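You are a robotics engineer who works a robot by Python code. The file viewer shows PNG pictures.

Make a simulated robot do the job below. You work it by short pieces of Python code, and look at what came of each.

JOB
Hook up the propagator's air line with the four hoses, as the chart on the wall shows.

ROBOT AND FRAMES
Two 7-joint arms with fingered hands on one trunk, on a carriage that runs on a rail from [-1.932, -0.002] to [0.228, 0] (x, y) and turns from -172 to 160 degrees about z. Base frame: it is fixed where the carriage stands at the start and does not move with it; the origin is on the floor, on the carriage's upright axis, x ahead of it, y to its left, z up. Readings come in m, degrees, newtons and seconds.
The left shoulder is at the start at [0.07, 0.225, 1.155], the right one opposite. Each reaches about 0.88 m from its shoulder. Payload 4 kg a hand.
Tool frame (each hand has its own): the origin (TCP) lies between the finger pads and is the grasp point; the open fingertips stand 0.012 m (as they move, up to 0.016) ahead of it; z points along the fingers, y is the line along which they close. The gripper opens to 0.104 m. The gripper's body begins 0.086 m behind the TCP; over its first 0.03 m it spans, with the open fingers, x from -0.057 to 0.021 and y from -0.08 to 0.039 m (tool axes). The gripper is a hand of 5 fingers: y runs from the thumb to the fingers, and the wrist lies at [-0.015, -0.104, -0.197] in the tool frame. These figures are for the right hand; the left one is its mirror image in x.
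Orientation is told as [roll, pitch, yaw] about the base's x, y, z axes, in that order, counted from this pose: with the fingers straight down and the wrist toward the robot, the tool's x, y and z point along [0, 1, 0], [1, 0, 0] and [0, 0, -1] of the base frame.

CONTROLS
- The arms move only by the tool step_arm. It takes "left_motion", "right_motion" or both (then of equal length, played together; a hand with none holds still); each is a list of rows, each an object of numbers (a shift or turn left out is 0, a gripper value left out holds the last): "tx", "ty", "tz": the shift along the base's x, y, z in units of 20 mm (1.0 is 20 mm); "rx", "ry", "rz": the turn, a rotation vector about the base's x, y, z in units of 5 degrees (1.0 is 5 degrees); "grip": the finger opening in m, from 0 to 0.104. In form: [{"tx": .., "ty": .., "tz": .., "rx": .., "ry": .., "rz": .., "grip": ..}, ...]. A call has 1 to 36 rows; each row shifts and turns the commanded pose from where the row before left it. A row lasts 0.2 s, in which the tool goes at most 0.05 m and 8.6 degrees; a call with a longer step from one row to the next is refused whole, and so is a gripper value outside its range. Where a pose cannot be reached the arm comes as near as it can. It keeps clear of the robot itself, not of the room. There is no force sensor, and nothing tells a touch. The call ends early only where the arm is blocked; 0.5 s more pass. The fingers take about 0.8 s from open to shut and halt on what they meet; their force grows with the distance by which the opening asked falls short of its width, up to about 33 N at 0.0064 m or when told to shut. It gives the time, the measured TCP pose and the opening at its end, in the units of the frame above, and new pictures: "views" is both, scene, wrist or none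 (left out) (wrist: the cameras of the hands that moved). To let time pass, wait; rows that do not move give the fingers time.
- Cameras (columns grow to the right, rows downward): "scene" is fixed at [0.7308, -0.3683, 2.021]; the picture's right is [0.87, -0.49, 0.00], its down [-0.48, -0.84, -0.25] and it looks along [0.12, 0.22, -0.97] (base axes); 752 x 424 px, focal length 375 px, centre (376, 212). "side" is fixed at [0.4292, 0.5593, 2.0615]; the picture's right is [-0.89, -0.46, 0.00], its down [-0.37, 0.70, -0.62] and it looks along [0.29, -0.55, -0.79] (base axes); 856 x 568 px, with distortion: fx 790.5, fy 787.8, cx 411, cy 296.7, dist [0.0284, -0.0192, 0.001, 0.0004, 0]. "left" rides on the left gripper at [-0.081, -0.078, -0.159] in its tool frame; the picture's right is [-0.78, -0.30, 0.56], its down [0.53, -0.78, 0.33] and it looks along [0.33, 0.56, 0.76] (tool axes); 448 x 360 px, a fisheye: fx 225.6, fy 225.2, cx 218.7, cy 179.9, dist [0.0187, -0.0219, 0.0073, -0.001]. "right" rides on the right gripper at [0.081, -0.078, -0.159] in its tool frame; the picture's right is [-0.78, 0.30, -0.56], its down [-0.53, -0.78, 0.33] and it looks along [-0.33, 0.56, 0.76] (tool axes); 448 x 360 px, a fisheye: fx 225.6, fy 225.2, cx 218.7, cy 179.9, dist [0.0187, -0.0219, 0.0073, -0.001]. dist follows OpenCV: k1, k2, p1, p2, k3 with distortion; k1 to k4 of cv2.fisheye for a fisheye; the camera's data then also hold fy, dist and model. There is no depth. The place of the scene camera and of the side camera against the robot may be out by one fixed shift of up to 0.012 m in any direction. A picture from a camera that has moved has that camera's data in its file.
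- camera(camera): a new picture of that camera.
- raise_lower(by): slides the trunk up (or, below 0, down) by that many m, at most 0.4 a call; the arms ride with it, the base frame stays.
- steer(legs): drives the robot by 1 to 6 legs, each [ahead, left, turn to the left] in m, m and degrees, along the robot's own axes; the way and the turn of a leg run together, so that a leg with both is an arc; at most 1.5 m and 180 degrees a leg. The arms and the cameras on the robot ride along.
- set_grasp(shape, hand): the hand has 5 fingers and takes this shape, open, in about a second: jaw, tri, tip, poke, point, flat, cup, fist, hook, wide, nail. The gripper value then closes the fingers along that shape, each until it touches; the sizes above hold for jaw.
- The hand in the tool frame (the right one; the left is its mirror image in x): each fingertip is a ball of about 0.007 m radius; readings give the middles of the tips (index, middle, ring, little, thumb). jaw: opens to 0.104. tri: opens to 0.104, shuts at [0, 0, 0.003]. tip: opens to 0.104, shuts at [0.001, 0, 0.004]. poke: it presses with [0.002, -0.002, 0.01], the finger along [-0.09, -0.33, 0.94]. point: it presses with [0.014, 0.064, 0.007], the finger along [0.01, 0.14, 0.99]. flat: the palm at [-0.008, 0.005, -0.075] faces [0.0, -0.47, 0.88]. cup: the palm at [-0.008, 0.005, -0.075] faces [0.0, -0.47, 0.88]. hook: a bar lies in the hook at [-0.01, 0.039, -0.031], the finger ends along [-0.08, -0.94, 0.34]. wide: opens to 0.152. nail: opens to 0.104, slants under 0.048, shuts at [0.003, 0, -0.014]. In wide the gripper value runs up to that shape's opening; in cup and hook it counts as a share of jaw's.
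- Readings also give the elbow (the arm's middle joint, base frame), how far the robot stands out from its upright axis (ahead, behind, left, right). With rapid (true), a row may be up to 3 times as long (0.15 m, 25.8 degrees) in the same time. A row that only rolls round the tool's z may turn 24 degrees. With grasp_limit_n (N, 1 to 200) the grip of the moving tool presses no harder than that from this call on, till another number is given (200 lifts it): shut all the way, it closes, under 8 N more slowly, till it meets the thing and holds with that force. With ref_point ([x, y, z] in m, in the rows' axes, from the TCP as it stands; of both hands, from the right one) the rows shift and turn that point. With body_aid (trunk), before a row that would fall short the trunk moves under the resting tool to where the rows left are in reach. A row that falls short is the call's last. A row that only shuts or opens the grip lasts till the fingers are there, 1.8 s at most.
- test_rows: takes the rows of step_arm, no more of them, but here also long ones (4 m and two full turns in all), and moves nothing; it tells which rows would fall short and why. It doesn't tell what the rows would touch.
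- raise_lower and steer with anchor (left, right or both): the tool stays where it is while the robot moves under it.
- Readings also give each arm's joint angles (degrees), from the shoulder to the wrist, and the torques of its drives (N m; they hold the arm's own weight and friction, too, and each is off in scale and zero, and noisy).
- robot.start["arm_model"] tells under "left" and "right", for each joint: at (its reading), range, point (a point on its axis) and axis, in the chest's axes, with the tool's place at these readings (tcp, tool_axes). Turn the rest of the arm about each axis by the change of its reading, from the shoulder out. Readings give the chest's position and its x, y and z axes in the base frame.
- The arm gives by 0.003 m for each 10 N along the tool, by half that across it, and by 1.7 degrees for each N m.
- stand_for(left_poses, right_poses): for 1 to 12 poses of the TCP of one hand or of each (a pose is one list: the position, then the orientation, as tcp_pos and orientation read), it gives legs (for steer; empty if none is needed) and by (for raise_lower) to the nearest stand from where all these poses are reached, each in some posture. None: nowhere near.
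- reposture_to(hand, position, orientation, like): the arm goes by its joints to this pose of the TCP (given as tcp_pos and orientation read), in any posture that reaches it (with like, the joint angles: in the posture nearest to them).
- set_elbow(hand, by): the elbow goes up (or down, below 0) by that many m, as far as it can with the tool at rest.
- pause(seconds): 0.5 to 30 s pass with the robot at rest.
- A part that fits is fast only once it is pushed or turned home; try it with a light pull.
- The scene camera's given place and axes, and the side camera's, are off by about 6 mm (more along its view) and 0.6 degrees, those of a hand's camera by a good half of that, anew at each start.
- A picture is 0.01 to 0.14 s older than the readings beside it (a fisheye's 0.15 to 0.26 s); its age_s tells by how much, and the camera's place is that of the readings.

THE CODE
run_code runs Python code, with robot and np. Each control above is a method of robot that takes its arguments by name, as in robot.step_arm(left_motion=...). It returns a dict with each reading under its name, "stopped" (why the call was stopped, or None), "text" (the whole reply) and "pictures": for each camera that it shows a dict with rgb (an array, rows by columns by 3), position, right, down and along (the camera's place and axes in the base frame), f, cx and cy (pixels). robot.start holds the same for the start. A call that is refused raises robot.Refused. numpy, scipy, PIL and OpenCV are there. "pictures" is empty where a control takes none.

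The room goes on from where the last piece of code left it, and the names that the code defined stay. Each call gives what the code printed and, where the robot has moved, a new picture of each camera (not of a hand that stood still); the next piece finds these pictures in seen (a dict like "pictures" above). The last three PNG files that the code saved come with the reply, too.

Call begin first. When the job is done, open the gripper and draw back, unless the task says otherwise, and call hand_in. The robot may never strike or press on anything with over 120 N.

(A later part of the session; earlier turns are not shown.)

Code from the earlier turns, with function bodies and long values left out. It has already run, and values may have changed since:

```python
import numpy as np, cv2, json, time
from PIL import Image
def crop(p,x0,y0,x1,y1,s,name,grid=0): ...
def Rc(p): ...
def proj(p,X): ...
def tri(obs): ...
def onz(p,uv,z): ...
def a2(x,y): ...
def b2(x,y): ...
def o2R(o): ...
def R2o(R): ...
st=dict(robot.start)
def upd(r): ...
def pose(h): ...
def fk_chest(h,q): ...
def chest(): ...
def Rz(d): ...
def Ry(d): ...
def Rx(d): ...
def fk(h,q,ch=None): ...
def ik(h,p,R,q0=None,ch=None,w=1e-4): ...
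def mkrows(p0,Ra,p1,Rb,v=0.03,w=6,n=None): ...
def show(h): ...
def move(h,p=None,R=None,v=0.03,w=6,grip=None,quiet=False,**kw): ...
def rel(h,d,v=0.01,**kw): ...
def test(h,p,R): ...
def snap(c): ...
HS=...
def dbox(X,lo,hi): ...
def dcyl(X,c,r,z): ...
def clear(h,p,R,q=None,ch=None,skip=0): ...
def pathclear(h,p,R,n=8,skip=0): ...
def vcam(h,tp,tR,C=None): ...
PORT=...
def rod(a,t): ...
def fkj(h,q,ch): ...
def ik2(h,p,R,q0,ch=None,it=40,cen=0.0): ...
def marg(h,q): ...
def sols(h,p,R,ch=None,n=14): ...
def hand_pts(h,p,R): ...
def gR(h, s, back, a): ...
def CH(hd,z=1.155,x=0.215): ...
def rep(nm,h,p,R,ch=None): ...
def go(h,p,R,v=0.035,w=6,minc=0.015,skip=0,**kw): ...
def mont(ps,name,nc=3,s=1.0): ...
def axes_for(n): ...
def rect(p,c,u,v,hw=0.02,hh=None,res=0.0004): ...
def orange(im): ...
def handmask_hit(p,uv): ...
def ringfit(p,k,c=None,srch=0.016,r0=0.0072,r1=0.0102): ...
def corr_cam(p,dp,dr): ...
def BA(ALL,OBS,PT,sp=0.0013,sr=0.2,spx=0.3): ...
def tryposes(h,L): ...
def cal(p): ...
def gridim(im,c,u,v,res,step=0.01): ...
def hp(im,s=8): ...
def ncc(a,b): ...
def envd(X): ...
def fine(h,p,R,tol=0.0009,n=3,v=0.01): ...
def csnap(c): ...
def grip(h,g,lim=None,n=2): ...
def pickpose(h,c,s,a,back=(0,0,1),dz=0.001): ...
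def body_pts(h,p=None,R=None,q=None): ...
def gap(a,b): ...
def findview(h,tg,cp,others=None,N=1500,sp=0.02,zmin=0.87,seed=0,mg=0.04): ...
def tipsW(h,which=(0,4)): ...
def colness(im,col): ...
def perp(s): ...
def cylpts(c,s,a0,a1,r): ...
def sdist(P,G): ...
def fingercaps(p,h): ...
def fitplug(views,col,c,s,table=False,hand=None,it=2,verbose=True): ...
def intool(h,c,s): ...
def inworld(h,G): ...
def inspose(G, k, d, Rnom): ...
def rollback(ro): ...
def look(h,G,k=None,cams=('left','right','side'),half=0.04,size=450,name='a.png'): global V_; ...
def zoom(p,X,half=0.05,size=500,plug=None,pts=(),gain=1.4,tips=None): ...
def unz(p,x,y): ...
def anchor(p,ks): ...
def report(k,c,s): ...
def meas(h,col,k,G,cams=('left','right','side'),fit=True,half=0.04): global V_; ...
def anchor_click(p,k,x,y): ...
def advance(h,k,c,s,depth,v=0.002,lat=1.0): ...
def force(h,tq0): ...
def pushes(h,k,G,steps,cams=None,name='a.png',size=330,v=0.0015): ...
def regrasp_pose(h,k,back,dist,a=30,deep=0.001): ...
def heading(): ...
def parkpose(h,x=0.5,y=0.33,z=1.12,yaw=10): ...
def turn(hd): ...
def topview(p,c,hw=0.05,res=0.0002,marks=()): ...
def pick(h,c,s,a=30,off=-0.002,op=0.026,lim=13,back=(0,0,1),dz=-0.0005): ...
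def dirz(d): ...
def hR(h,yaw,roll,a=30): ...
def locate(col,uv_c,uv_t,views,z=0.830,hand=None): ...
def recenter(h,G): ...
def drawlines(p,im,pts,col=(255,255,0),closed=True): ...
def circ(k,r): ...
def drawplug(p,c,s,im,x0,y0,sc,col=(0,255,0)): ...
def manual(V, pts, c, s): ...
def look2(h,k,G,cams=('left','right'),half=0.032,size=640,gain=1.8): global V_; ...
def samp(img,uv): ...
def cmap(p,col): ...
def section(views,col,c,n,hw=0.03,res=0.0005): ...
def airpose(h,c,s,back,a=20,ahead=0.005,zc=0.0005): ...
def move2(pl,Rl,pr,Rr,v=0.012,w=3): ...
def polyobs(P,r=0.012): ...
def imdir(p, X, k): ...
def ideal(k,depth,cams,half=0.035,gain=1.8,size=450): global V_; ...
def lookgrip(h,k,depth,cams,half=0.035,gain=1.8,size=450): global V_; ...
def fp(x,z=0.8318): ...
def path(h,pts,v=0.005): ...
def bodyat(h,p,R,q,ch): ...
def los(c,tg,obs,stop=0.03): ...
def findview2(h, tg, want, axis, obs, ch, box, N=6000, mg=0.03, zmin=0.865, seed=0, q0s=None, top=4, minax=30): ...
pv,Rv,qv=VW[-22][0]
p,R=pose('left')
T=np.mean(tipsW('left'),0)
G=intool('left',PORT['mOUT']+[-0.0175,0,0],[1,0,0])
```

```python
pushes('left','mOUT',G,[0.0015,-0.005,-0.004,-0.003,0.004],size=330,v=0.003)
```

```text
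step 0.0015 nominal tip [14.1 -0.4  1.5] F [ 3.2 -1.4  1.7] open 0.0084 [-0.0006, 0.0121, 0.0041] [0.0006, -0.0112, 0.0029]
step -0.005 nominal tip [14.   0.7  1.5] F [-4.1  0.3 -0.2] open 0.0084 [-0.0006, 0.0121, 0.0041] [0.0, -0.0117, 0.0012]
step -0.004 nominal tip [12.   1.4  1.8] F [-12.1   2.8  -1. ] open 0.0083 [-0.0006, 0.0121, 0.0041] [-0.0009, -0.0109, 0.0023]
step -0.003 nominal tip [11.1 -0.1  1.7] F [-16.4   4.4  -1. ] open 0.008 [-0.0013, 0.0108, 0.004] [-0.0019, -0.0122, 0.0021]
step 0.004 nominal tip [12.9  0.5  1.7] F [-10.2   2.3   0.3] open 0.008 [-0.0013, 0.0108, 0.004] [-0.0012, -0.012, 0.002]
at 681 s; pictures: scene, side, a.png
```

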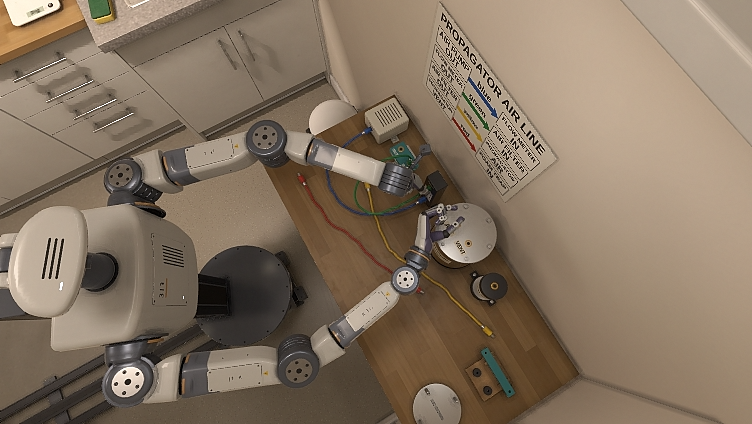

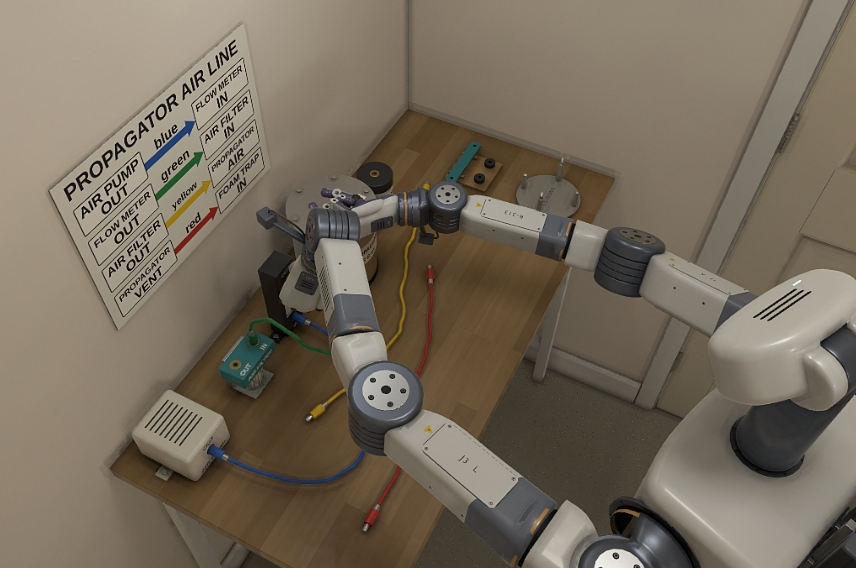

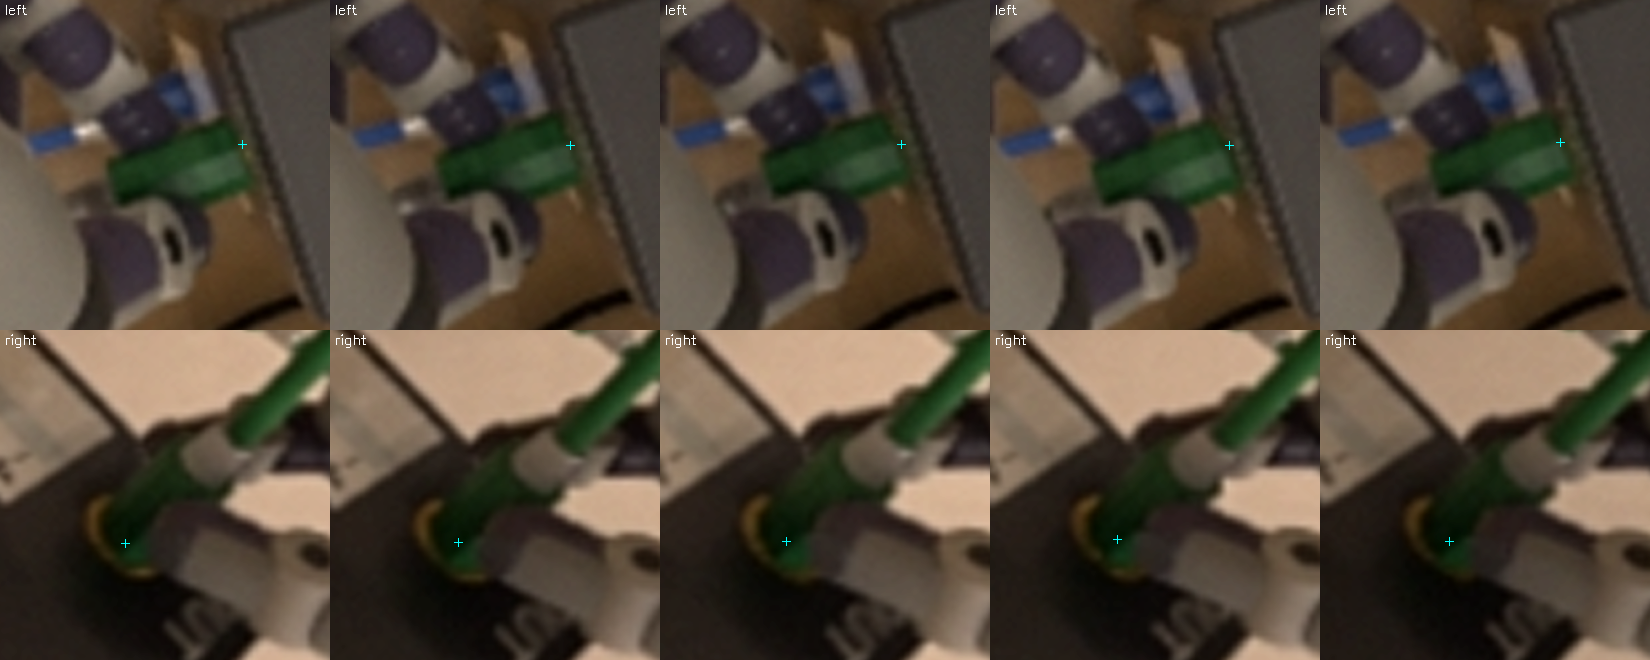

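```python
grip('left',0.03,lim=26)
rel('left',np.array([-0.008,0.018,0.028]),v=0.006); rel('left',[-0.05,0.02,0.07],v=0.02); show('left')
ideal('mOUT',0.0125,['left','right','side'])
go('right',[0.96,-0.38,1.13],Rv); go('right',[0.84,-0.52,1.17],Rv)
go('left',[0.78,0.02,1.19],hR('left',-60,10))
```

```text
left opening 0.0311 tips [-0.0007, 0.0223, 0.0033] [0.0086, -0.0039, -0.0482] [-0.0007, -0.0231, 0.0026]
left [ 0.9633 -0.1069  1.0693] [-26.6, 35.9, 89.8] open 0.031 q [101.4, 23.0, -89.8, 65.3, -102.9, 92.4, -12.8] elb [0.7033, 0.1829, 1.2199] chest [0.2231, 0.0009, 1.1542]
right [ 0.9625 -0.3824  1.1287] [-96.4, 8.0, 83.8] open 0.02 q [78.1, 29.6, -68.7, 60.0, -32.9, 25.7, 7.7] elb [0.4346, -0.4823, 1.0975] chest [0.2229, 0.001, 1.1542]
   err mm [ 2.5 -2.4 -1.3] deg [ 0.02 -0.05  0.04]
right [ 0.8392 -0.5197  1.1731] [-96.4, 8.0, 83.7] open 0.02 q [78.6, 53.0, -66.0, 71.3, -26.5, 37.7, 8.8] elb [0.3216, -0.5562, 1.1199] chest [0.2228, 0.001, 1.154]
   err mm [-0.8  0.3  3.1] deg [ 0.02 -0.05 -0.06]
left [0.7801 0.0209 1.1886] [-29.7, 9.9, 30.2] open 0.031 q [119.1, 56.1, -83.5, 117.4, -97.7, 97.6, -58.4] elb [0.6313, 0.3765, 1.2545] chest [0.2225, 0.0002, 1.1543]
   err mm [ 0.1  0.9 -1.4] deg [0.31 0.06 0.15]
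at 691 s; pictures: scene, right, left, side, a.png
```

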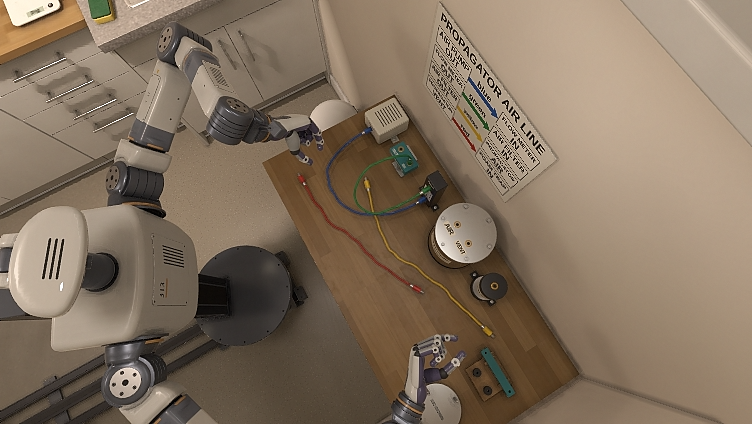

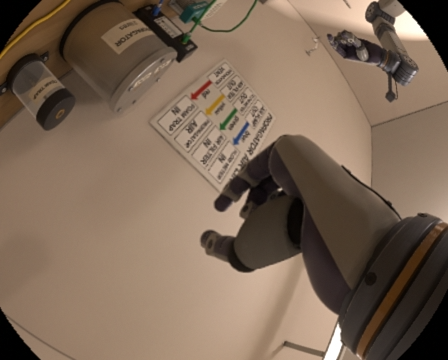

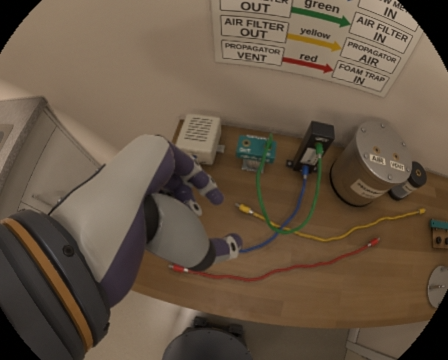

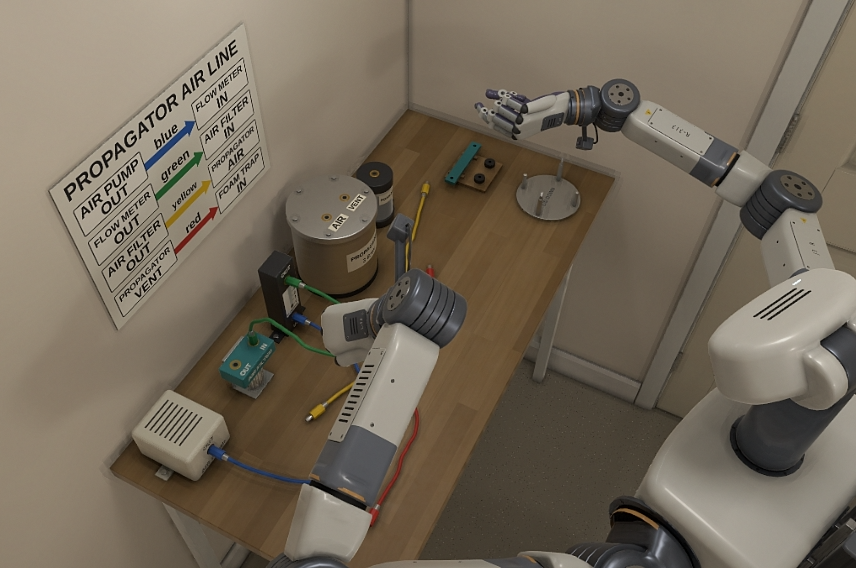

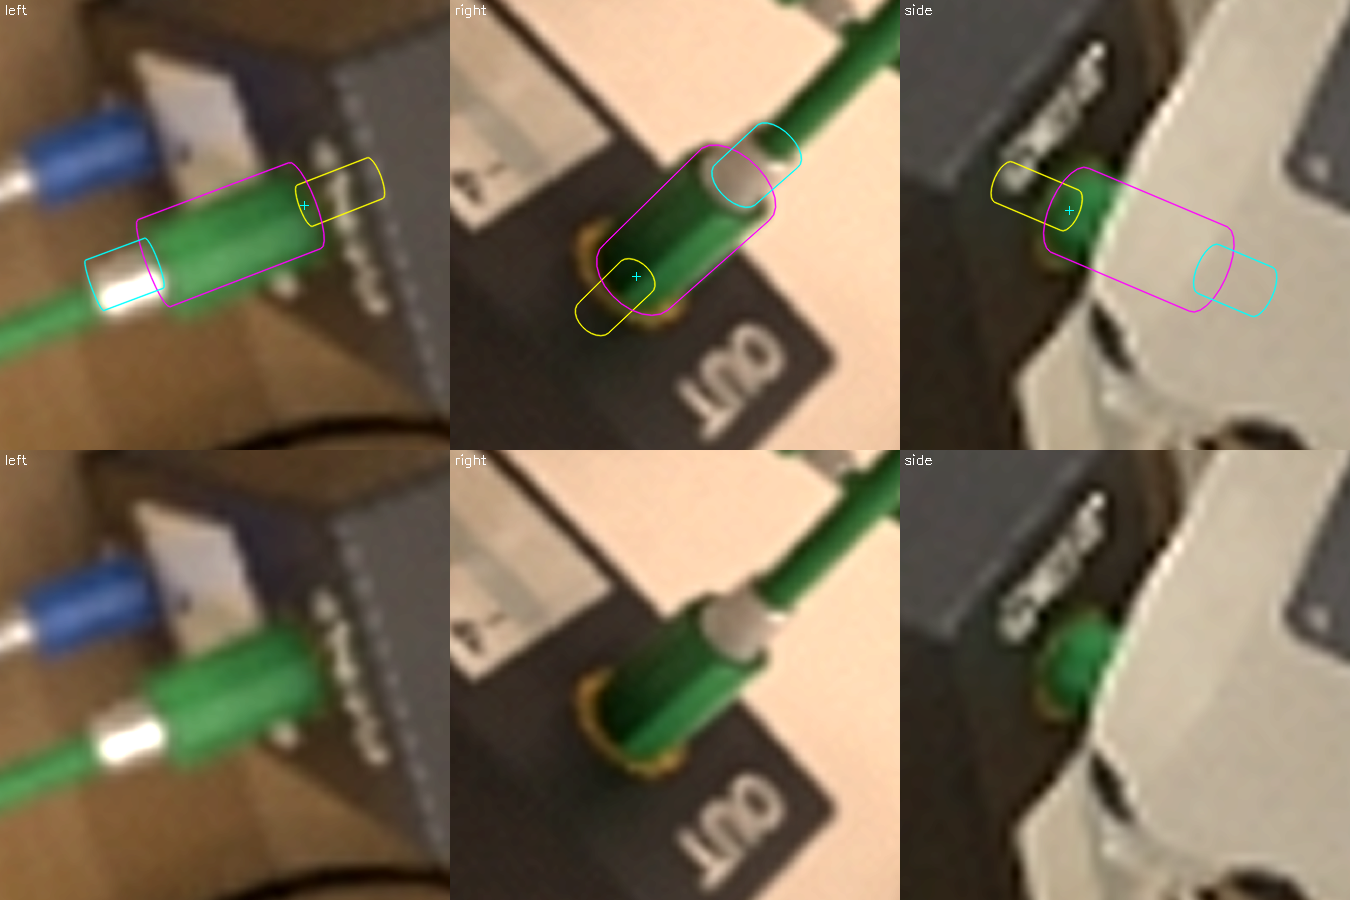

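```python
Vs=[csnap('scene'),csnap('side')]
cY,sY=locate('yellow',(487,330),(493,336),Vs); yawY=np.degrees(np.arctan2(sY[1],sY[0])); print(yawY)
mont([zoom(p,cY,0.05,450,(cY,sY)) for p in Vs],'a.png',2)
pp,Rp=pickpose('left',cY,sY,30)
for hd in [-55,-65,-75,-85]:
    for z in [1.155,1.08]:
        rep('pick %d %.2f'%(hd,z),'left',pp,Rp,CH(hd,z=z,x=0.225))
G0=(np.array([0,0,0.003]),Rp.T@sY)
for az in [140,160,180]:
    for hd in [-15,-30,-45]:
        p,R=inspose(G0,'AIR',0.0,gR('left',[0,0,-1],dirz(az),30)); rep('AIR az%d %d'%(az,hd),'left',p,R,CH(hd,x=0.225))
```

```text
plug yellow [ 0.9898 -0.5879  0.83  ] [ 0.3045 -0.9525  0.    ] tip [ 0.9975 -0.6122  0.83  ]
-72.26941329671008
pick -55 1.16 left [-30.   0.  18.] (0.018, 'trap', 8) {}
pick -55 1.08 left [-30.   0.  18.] (0.018, 'trap', 8) {}
pick -65 1.16 left [-30.   0.  18.] (0.018, 'trap', 8) {}
pick -65 1.08 left [-30.   0.  18.] (0.018, 'trap', 8) {}
pick -75 1.16 left [-30.   0.  18.] (0.018, 'trap', 8) {-1: (15, [73, 14, 80, 16, -103, -40, 88]), 1: (15, [76, 14, 99, 16, 55, 37, -89])}
pick -75 1.08 left [-30.   0.  18.] (0.018, 'trap', 8) {-1: (30, [65, 28, -15, 32, -7, -64, 92]), 1: (30, [86, 38, -104, 32, -121, 55, -65])}
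pick -85 1.16 left [-30.   0.  18.] (0.018, 'trap', 8) {1: (30, [61, 17, 62, 41, 117, 46, -111]), -1: (30, [49, 29, 22, 41, -27, -58, 83])}
pick -85 1.08 left [-30.   0.  18.] (0.018, 'trap', 8) {1: (30, [67, 14, 63, 49, 115, 52, -119]), -1: (30, [51, 43, -8, 49, 0, -71, 92])}
AIR az140 -15 left [  60.    0. -130.] (0.023, 'prop', 2) {}
AIR az140 -30 left [  60.    0. -130.] (0.023, 'prop', 2) {1: (30, [83, 24, -73, 39, -52, 45, 50]), -1: (30, [72, 18, -35, 39, 89, -57, -124])}
AIR az140 -45 left [  60.    0. -130.] (0.023, 'prop', 2) {1: (30, [75, 53, -67, 63, -60, 40, 62]), -1: (30, [62, 47, -40, 63, 99, -50, -112])}
AIR az160 -15 left [  60.    0. -110.] (0.023, 'prop', 2) {1: (19, [88, -3, -89, 22, -52, 29, 66]), -1: (17, [81, -5, -54, 23, 88, -36, -109])}
AIR az160 -30 left [  60.    0. -110.] (0.023, 'prop', 2) {1: (30, [86, 29, -85, 58, -89, 24, 104]), -1: (30, [67, 21, -41, 58, 62, -43, -84])}
AIR az160 -45 left [  60.    0. -110.] (0.023, 'prop', 2) {-1: (30, [81, 56, -79, 77, 74, -26, -59]), 1: (30, [74, 54, -67, 77, -108, 30, 117])}
AIR az180 -15 left [ 60.   0. -90.] (0.023, 'prop', 2) {1: (18, [85, -4, -80, 33, -124, 27, 134]), -1: (19, [87, -4, -86, 33, 60, -25, -42])}
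AIR az180 -30 left [ 60.   0. -90.] (0.023, 'prop', 2) {1: (16, [72, 20, -56, 63, -148, 44, 141]), -1: (30, [60, 7, -23, 63, 17, -52, -61])}
AIR az180 -45 left [ 60.   0. -90.] (0.023, 'prop', 2) {-1: (30, [47, 18, -3, 81, 14, -62, -66]), 1: (13, [59, 42, -41, 81, -151, 52, 143])}
at 691 s; pictures: a.png
```

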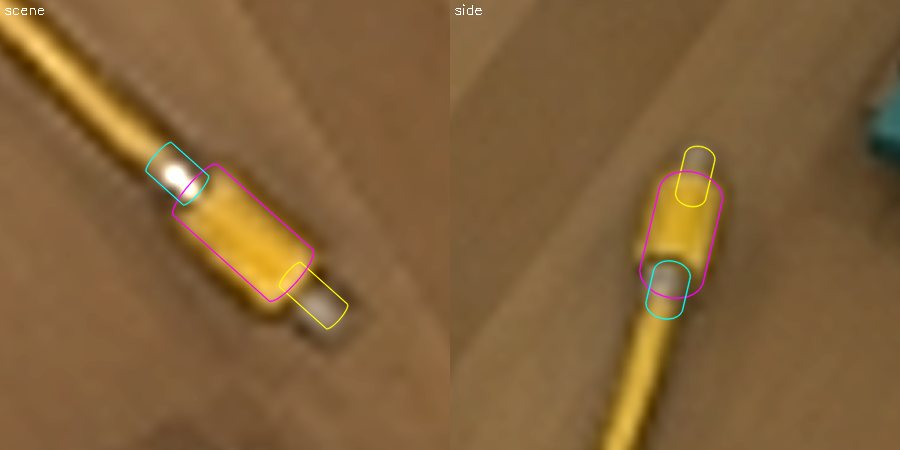

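```python
for a in [0,-10,-20]:
    p,R=pickpose('right',cY,-sY,a)
    for hd in [-20,-10,0]: rep('R a%d %d'%(a,hd),'right',p,R,CH(hd,x=0.225))
for tg,yw in [((0.88,-0.565),-80),((0.85,-0.55),-85)]:
    p,R=pickpose('left',[*tg,0.83],dirz(yw),30)
    for hd in [-50,-60,-70]: rep('L %s %d'%(tg,hd),'left',p,R,CH(hd,x=0.225))
crop(Vs[0],380,270,560,424,5,'a.png',grid=20)
```

```text
R a0 -20 right [ 0.  0. 18.] (-0.004, 'capper', 8) {}
R a0 -10 right [ 0.  0. 18.] (-0.004, 'capper', 8) {}
R a0 0 right [ 0.  0. 18.] (-0.004, 'capper', 8) {}
R a-10 -20 right [-10.   0.  18.] (0.007, 'capper', 8) {}
R a-10 -10 right [-10.   0.  18.] (0.007, 'capper', 8) {}
R a-10 0 right [-10.   0.  18.] (0.007, 'capper', 8) {}
R a-20 -20 right [-20.   0.  18.] (0.019, 'table', 2) {}
R a-20 -10 right [-20.   0.  18.] (0.019, 'table', 2) {}
R a-20 0 right [-20.   0.  18.] (0.019, 'table', 2) {}
L (0.88, -0.565) -50 left [-30.   0.  10.] (0.02, 'table', 2) {}
L (0.88, -0.565) -60 left [-30.   0.  10.] (0.02, 'table', 2) {1: (30, [81, 20, -107, 44, -130, 54, -51]), -1: (30, [55, 8, -21, 44, -12, -65, 95])}
L (0.88, -0.565) -70 left [-30.   0.  10.] (0.02, 'table', 2) {1: (29, [82, 39, -107, 61, -135, 59, -44]), -1: (30, [44, 16, -5, 61, -15, -70, 88])}
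L (0.85, -0.55) -50 left [-30.   0.   5.] (0.02, 'table', 2) {1: (30, [81, 7, -109, 40, -128, 51, -56]), -1: (28, [63, 4, -53, 40, 9, -61, 102])}
L (0.85, -0.55) -60 left [-30.   0.   5.] (0.02, 'table', 2) {1: (29, [83, 26, -108, 59, -134, 56, -47]), -1: (30, [56, 22, -50, 59, 11, -68, 106])}
L (0.85, -0.55) -70 left [-30.   0.   5.] (0.02, 'table', 2) {1: (24, [82, 44, -105, 72, -139, 60, -43]), -1: (30, [40, 26, -20, 72, -1, -74, 95])}
at 691 s; pictures: a.png
```

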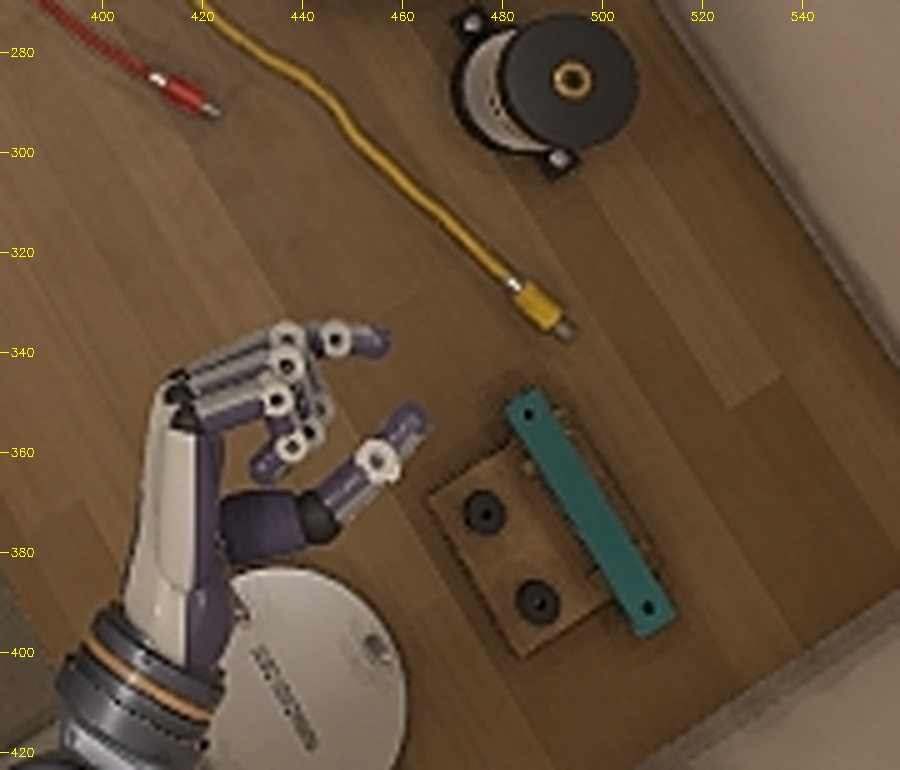

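```python
for i,x in enumerate(HS): print(i,np.round(x,3) if not isinstance(x,tuple) else x)
for a in [15,20,25,30]:
    p,R=pickpose('left',cY-sY*0.003,sY,a); X,r=hand_pts('left',p,R); E=envd(X)
    print(a,{k:(round((E[k]-r).min(),3),int((E[k]-r).argmin())) for k in ['trap','capper','prop','wall']})
    rep('a%d'%a,'left',p,R,CH(-80,z=1.11,x=0.225))
print(onz(Vs[0],(485,349),0.89),onz(Vs[0],(465,368),0.84),onz(Vs[0],(482,357),0.84))
print(st['stands out'])
```

```text
0 ((0, 0.017, 0.003), 0.008)
1 ((0, -0.017, 0.003), 0.008)
2 ((0.003, 0.03, -0.02), 0.01)
3 ((0.005, 0.04, -0.04), 0.012)
4 ((0.008, 0.02, -0.08), 0.016)
5 ((-0.043, 0.015, -0.085), 0.016)
6 ((-0.01, 0.033, -0.05), 0.011)
7 ((-0.028, 0.03, -0.055), 0.011)
8 ((-0.045, 0.025, -0.06), 0.011)
9 ((-0.036, -0.008, -0.06), 0.009)
10 ((-0.025, -0.007, -0.055), 0.009)
11 ((-0.016, -0.02, -0.1), 0.04)
12 ((-0.015, -0.06, -0.138), 0.048)
13 ((-0.015, -0.104, -0.197), 0.068)
14 ((0.086, -0.086, -0.17), 0.03)
15 ((0.002, -0.045, -0.06), 0.022)
16 ((0, -0.042, -0.025), 0.012)
15 {'trap': (np.float64(0.02), 8), 'capper': (np.float64(0.023), 15), 'prop': (np.float64(0.115), 5), 'wall': (np.float64(0.113), 3)}
a15 left [-15.  -0.  18.] (0.02, 'trap', 8) {}
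20 {'trap': (np.float64(0.019), 8), 'capper': (np.float64(0.028), 15), 'prop': (np.float64(0.11), 5), 'wall': (np.float64(0.114), 3)}
a20 left [-20.   0.  18.] (0.019, 'trap', 8) {1: (17, [75, 20, 61, 19, 96, 55, -102]), -1: (17, [70, 25, 17, 19, -38, -62, 81])}
25 {'trap': (np.float64(0.018), 8), 'capper': (np.float64(0.031), 16), 'prop': (np.float64(0.106), 5), 'wall': (np.float64(0.115), 3)}
a25 left [-25.   0.  18.] (0.018, 'trap', 8) {-1: (30, [61, 34, -17, 33, -2, -66, 91]), 1: (30, [83, 44, -101, 33, -121, 57, -68])}
30 {'trap': (np.float64(0.018), 8), 'capper': (np.float64(0.032), 1), 'prop': (np.float64(0.102), 5), 'wall': (np.float64(0.116), 3)}
a30 left [-30.   0.  18.] (0.018, 'trap', 8) {1: (30, [67, 11, 62, 41, 110, 48, -112]), -1: (30, [55, 33, -7, 41, -7, -65, 92])}
[ 0.9432 -0.6171  0.89  ] [ 0.8722 -0.6425  0.84  ] [ 0.9324 -0.6422  0.84  ]
[0.781, 2.266, 0.564, 0.958]
at 691 s; pictures: none, as the robot has not moved
```

```python
go('right',[0.72,-0.52,1.22],Rv)
pk,Rk_=parkpose('right',0.50,0.27,1.17)
rep('park','right',pk,Rk_)
r=upd(robot.reposture_to(hand='right',position=list(pk),orientation=list(R2o(Rk_)),like=[80,65,-55,110,70,-60,10])); show('right')
pl=np.array([0.76,0.10,1.21]); Rl=hR('left',-75,0); rep('l','left',pl,Rl)
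r=upd(robot.reposture_to(hand='left',position=list(pl),orientation=list(R2o(Rl)),like=[100,60,-60,115,60,-90,100])); show('left')
```

```text
right [ 0.7186 -0.5206  1.2211] [-96.5, 8.1, 83.8] open 0.02 q [79.0, 73.3, -63.7, 93.5, -25.0, 35.9, 17.2] elb [0.2032, -0.5745, 1.1428] chest [0.2224, 0.0004, 1.1543]
   err mm [-1.4 -0.6  1.1] deg [-0.09 -0.14  0.06]
park right [ -0. -20. -11.] (0.346, 'rwall', 8) {-1: (17, [101, 75, -67, 127, 73, -72, 45]), 1: (17, [113, 76, -81, 127, -105, 69, -133])}
right [ 0.5956 -0.4302  1.1697] [0.2, -20.0, -10.6] open 0.02 q [89.3, 73.1, -53.0, 127.0, 72.7, -77.5, 43.6] elb [0.2063, -0.5754, 1.158] chest [0.2244, 0.001, 1.1504]
l left [-30.   0.  15.] (0.343, 'wall', 3) {1: (20, [122, 73, -78, 124, -95, 91, -84]), -1: (20, [118, 73, -75, 124, 84, -92, 95])}
left [0.7592 0.1003 1.2103] [-30.1, -0.1, 15.1] open 0.031 q [118.4, 73.1, -74.2, 124.2, 83.9, -92.8, 95.6] elb [0.574, 0.4492, 1.2094] chest [0.2234, 0.0003, 1.1485]
at 703 s; pictures: scene, right, left, side
```

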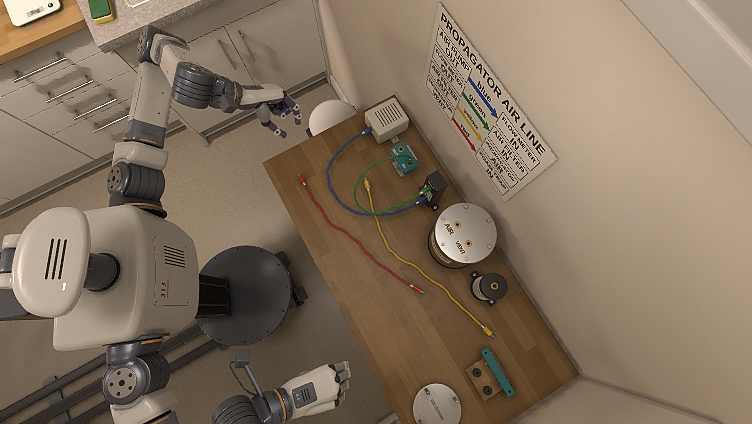

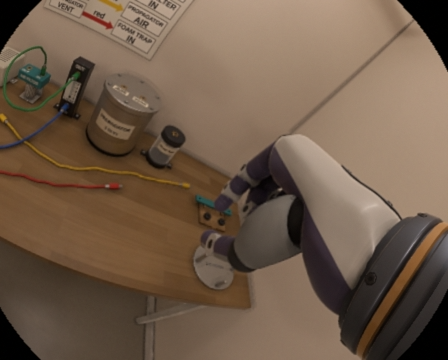

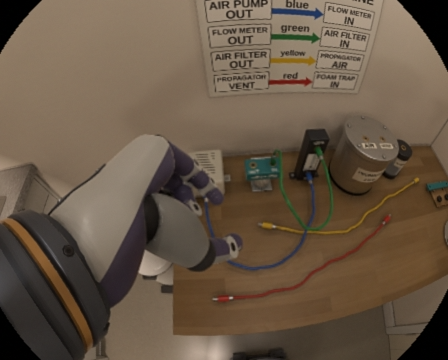

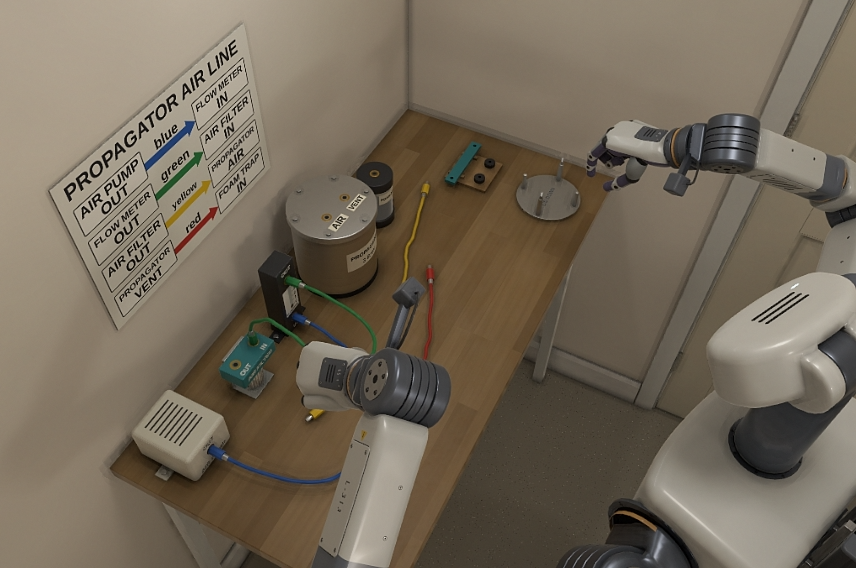

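```python
turn(-80)
r=upd(robot.raise_lower(by=-0.03)); show('left')
pp,Rp=pickpose('left',cY-sY*0.003,sY,30)
go('left',pp+[-0.10,0,0.22],Rp,grip=0.026)
go('left',pp+[-0.035,0,0.10],Rp,v=0.02)
Vs=[csnap('left'),csnap('scene'),csnap('side')]
mont([zoom(p,cY,0.04,450,(cY,sY)) for p in Vs],'a.png',3)
```

```text
heading -82.46139012463888 [0.2228, 0.0018, -82.3] [0.534, 0.434, 0.615, 2.371]
left [ 0.5618 -0.4254  1.1814] [-30.1, -0.2, -46.9] open 0.031 q [118.5, 73.1, -74.3, 124.1, 84.0, -92.9, 95.5] elb [0.7884, -0.0945, 1.179] chest [0.2229, -0.0002, 1.1188]
left [ 0.8938 -0.585   1.0564] [-29.8, 0.0, 17.8] open 0.0246 q [100.5, 57.6, -88.9, 67.6, 46.8, -88.7, 116.6] elb [0.7565, -0.1943, 1.157] chest [0.2238, 0.0001, 1.1188]
   err mm [ 5.4 -1.4  2.8] deg [0.19 0.06 0.07]
left [ 0.9496 -0.5826  0.9321] [-30.0, 0.1, 17.8] open 0.0246 q [88.6, 59.1, -91.9, 60.0, 46.3, -71.8, 120.2] elb [0.76, -0.1938, 1.109] chest [0.2232, 0.0011, 1.1169]
   err mm [-3.8  1.  -1.5] deg [-0.03  0.1   0.07]
at 712 s; pictures: scene, right, left, side, a.png
```

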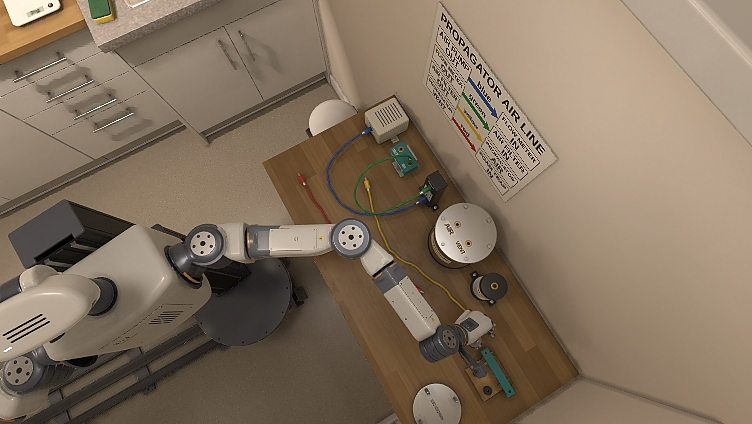

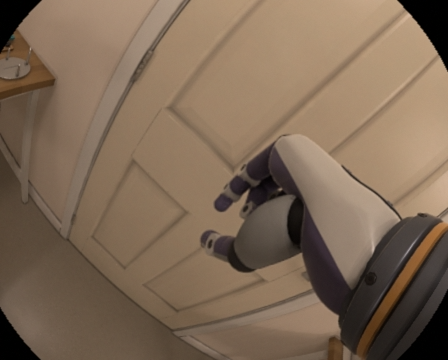

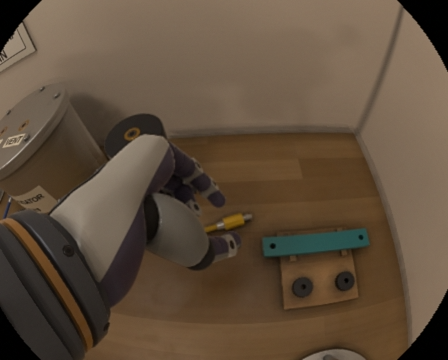

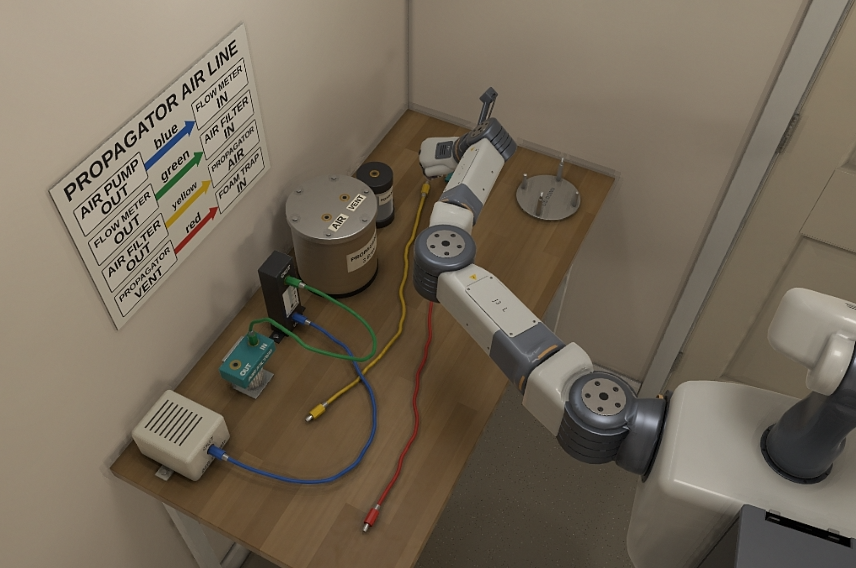

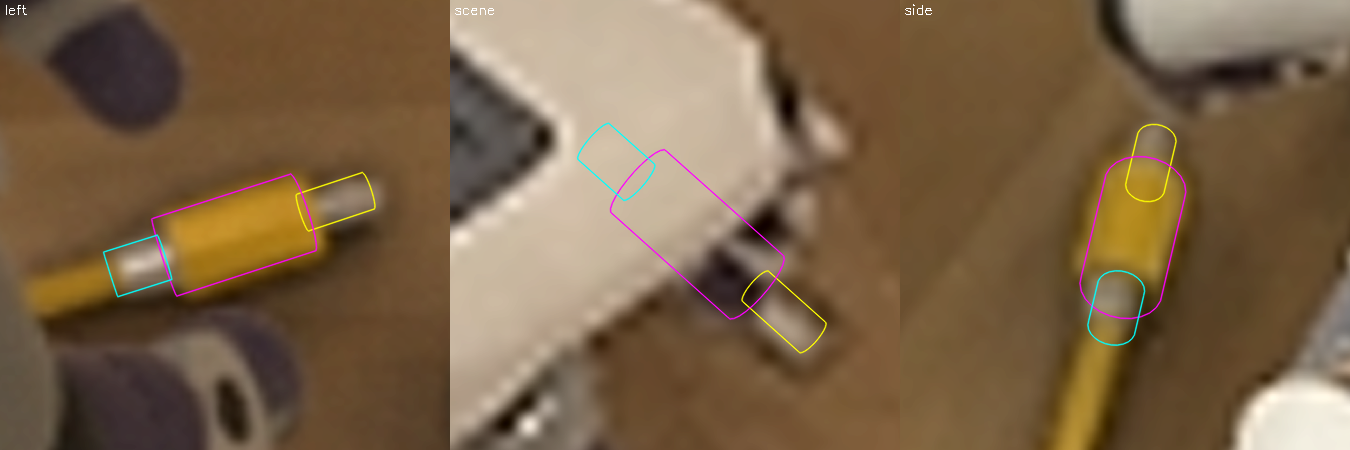

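```python
print('bar end',tri([(Vs[0],(273,245)),(Vs[2],(450,178))]) if True else '')
cY,sY=fitplug([Vs[0],Vs[2]],'yellow',cY,sY,table=True,it=2)
pp,Rp=pickpose('left',cY-sY*0.003,sY,30)
go('left',pp+[-0.005,0,0.045],Rp,v=0.01,minc=0.012)
G=pick('left',cY,sY,off=-0.003,lim=14)
rel('left',[-0.006,0,0.025],v=0.006)
G=recenter('left',G)
c,s=look('left',G,cams=('left','side'),size=600)
```

```text
bar end (array([ 0.9527, -0.6388,  0.8376]), [array([-0.2, -1. ]), array([0.5, 0.2])])
plug yellow [ 0.9893 -0.5899  0.83  ] [ 0.2802 -0.96    0.    ] tip [ 0.9965 -0.6144  0.83  ]
left [ 0.984  -0.5861  0.8753] [-29.9, 0.1, 16.1] open 0.0246 q [82.3, 55.7, -92.2, 47.9, 48.2, -60.2, 116.8] elb [0.75, -0.207, 1.0925] chest [0.2238, 0.0007, 1.1192]
   err mm [ 0.9 -0.5 -3.3] deg [ 0.07  0.12 -0.17]
fine left [ 0.9886 -0.5846  0.8444] err [0.5 1.  0.3] [-0.1  0.2  0.1] q [78.6, 54.1, -91.6, 44.4, 47.9, -56.6, 117.8]
fine left [ 0.9879 -0.5848  0.8322] err [-0.2  0.8  0.1] [-0.   0.  -0.1] q [77.1, 53.4, -91.4, 43.4, 47.6, -55.4, 118.5]
left opening 0.0086 tips [-0.0012, 0.0095, 0.0045] [0.0087, -0.0046, -0.0492] [-0.0011, -0.0157, 0.0029]
left opening 0.0071 tips [-0.001, 0.0113, 0.0053] [0.009, -0.0032, -0.0581] [-0.0011, -0.0131, 0.0026]
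left [ 0.9874 -0.5846  0.8322] [-29.9, 0.0, 16.2] open 0.0071 q [77.1, 53.5, -91.4, 43.6, 47.6, -55.5, 118.6] elb [0.7408, -0.2172, 1.069] chest [0.2234, 0.0008, 1.1192]
at 721 s; pictures: scene, left, side, a.png
```

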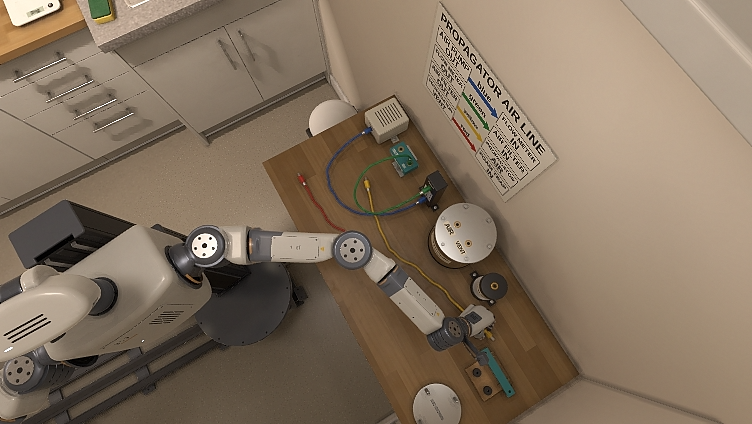

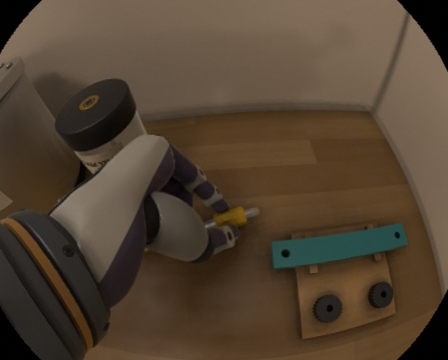

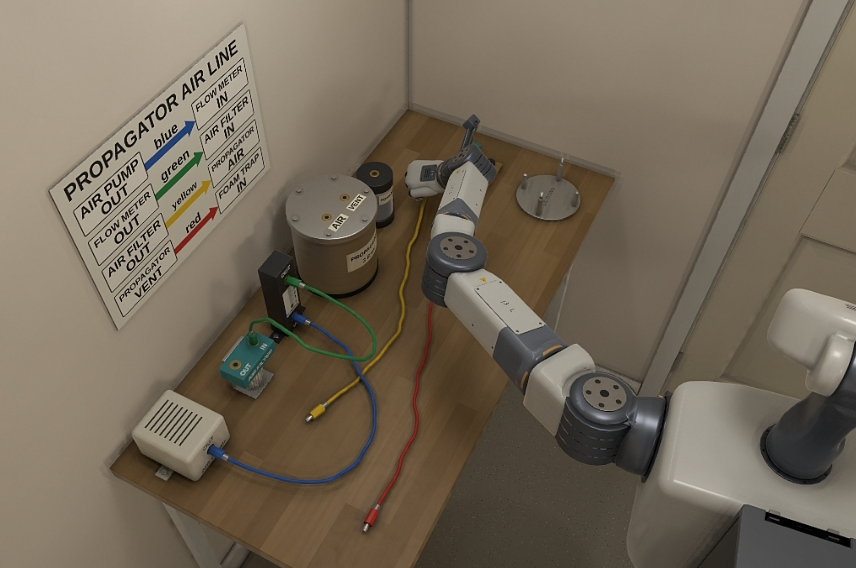

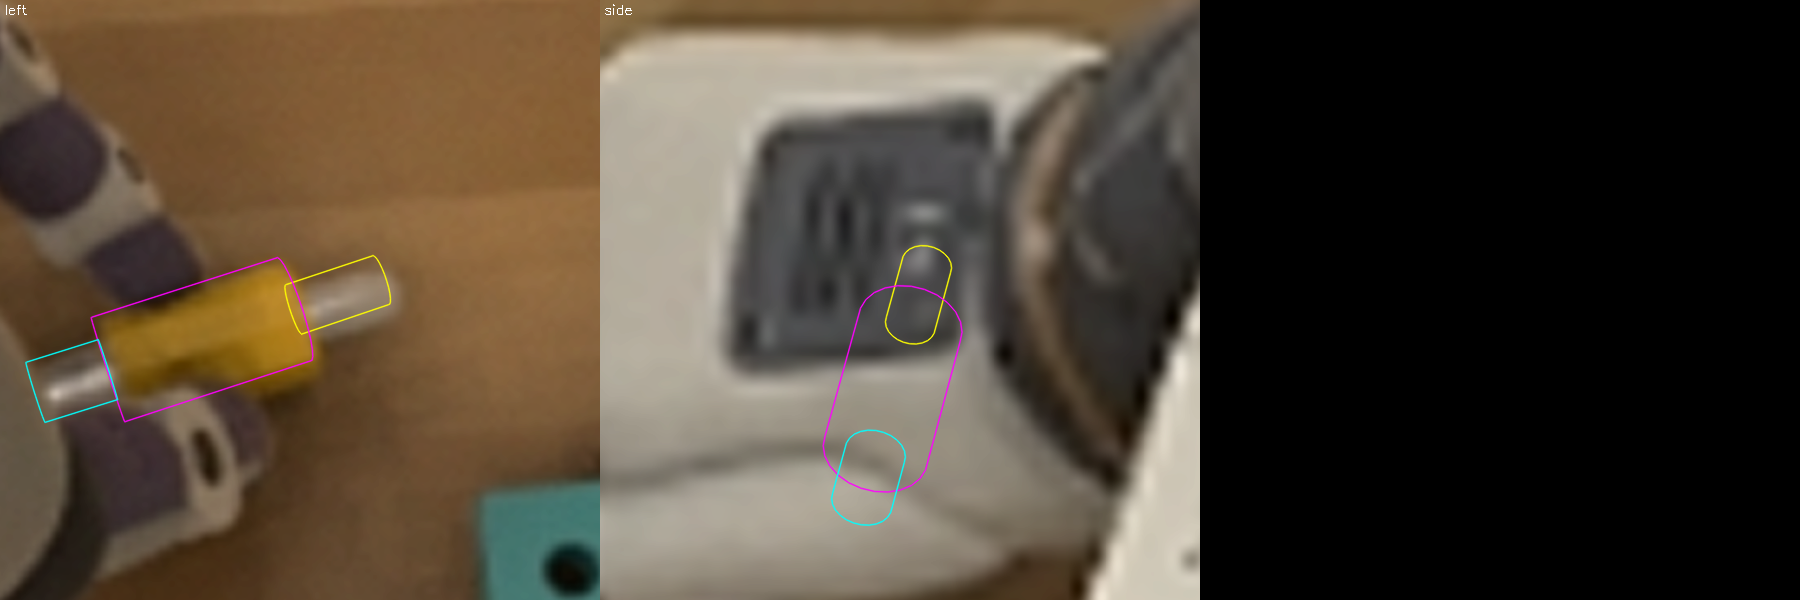

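```python
go('left',[0.93,-0.57,0.92],Rp,v=0.012,minc=0.012)
go('left',[0.86,-0.50,1.00],hR('left',-85,0),v=0.015,w=4)
r=upd(robot.steer(legs=[[0,0,25]],anchor='left')); print(r['stopped'],heading()); show('left')
c,s=look('left',G,cams=('left','side','scene'),size=500,half=0.06)
```

```text
left [ 0.9308 -0.5702  0.9208] [-30.0, 0.1, 16.3] open 0.0077 q [88.6, 62.7, -93.5, 68.3, 45.7, -72.9, 123.7] elb [0.7704, -0.1723, 1.111] chest [0.2237, 0.0011, 1.1157]
   err mm [ 0.8 -0.2  0.8] deg [-0.03  0.1   0.03]
left [ 0.8598 -0.4998  1.0005] [-30.3, -0.2, 5.0] open 0.0077 q [94.9, 78.6, -88.6, 98.2, 47.3, -82.4, 118.1] elb [0.7936, -0.084, 1.1283] chest [0.2233, 0.001, 1.1185]
   err mm [-0.2  0.2  0.5] deg [-0.28 -0.23 -0.  ]
None -57.11088645016178
left [ 0.8649 -0.4958  1.0004] [-30.0, 0.0, 5.3] open 0.0077 q [93.7, 36.3, -88.7, 74.6, 48.7, -76.8, 114.7] elb [0.7615, -0.075, 1.1376] chest [0.2249, 0.0012, 1.1206]
at 730 s; pictures: scene, right, left, side, a.png
```

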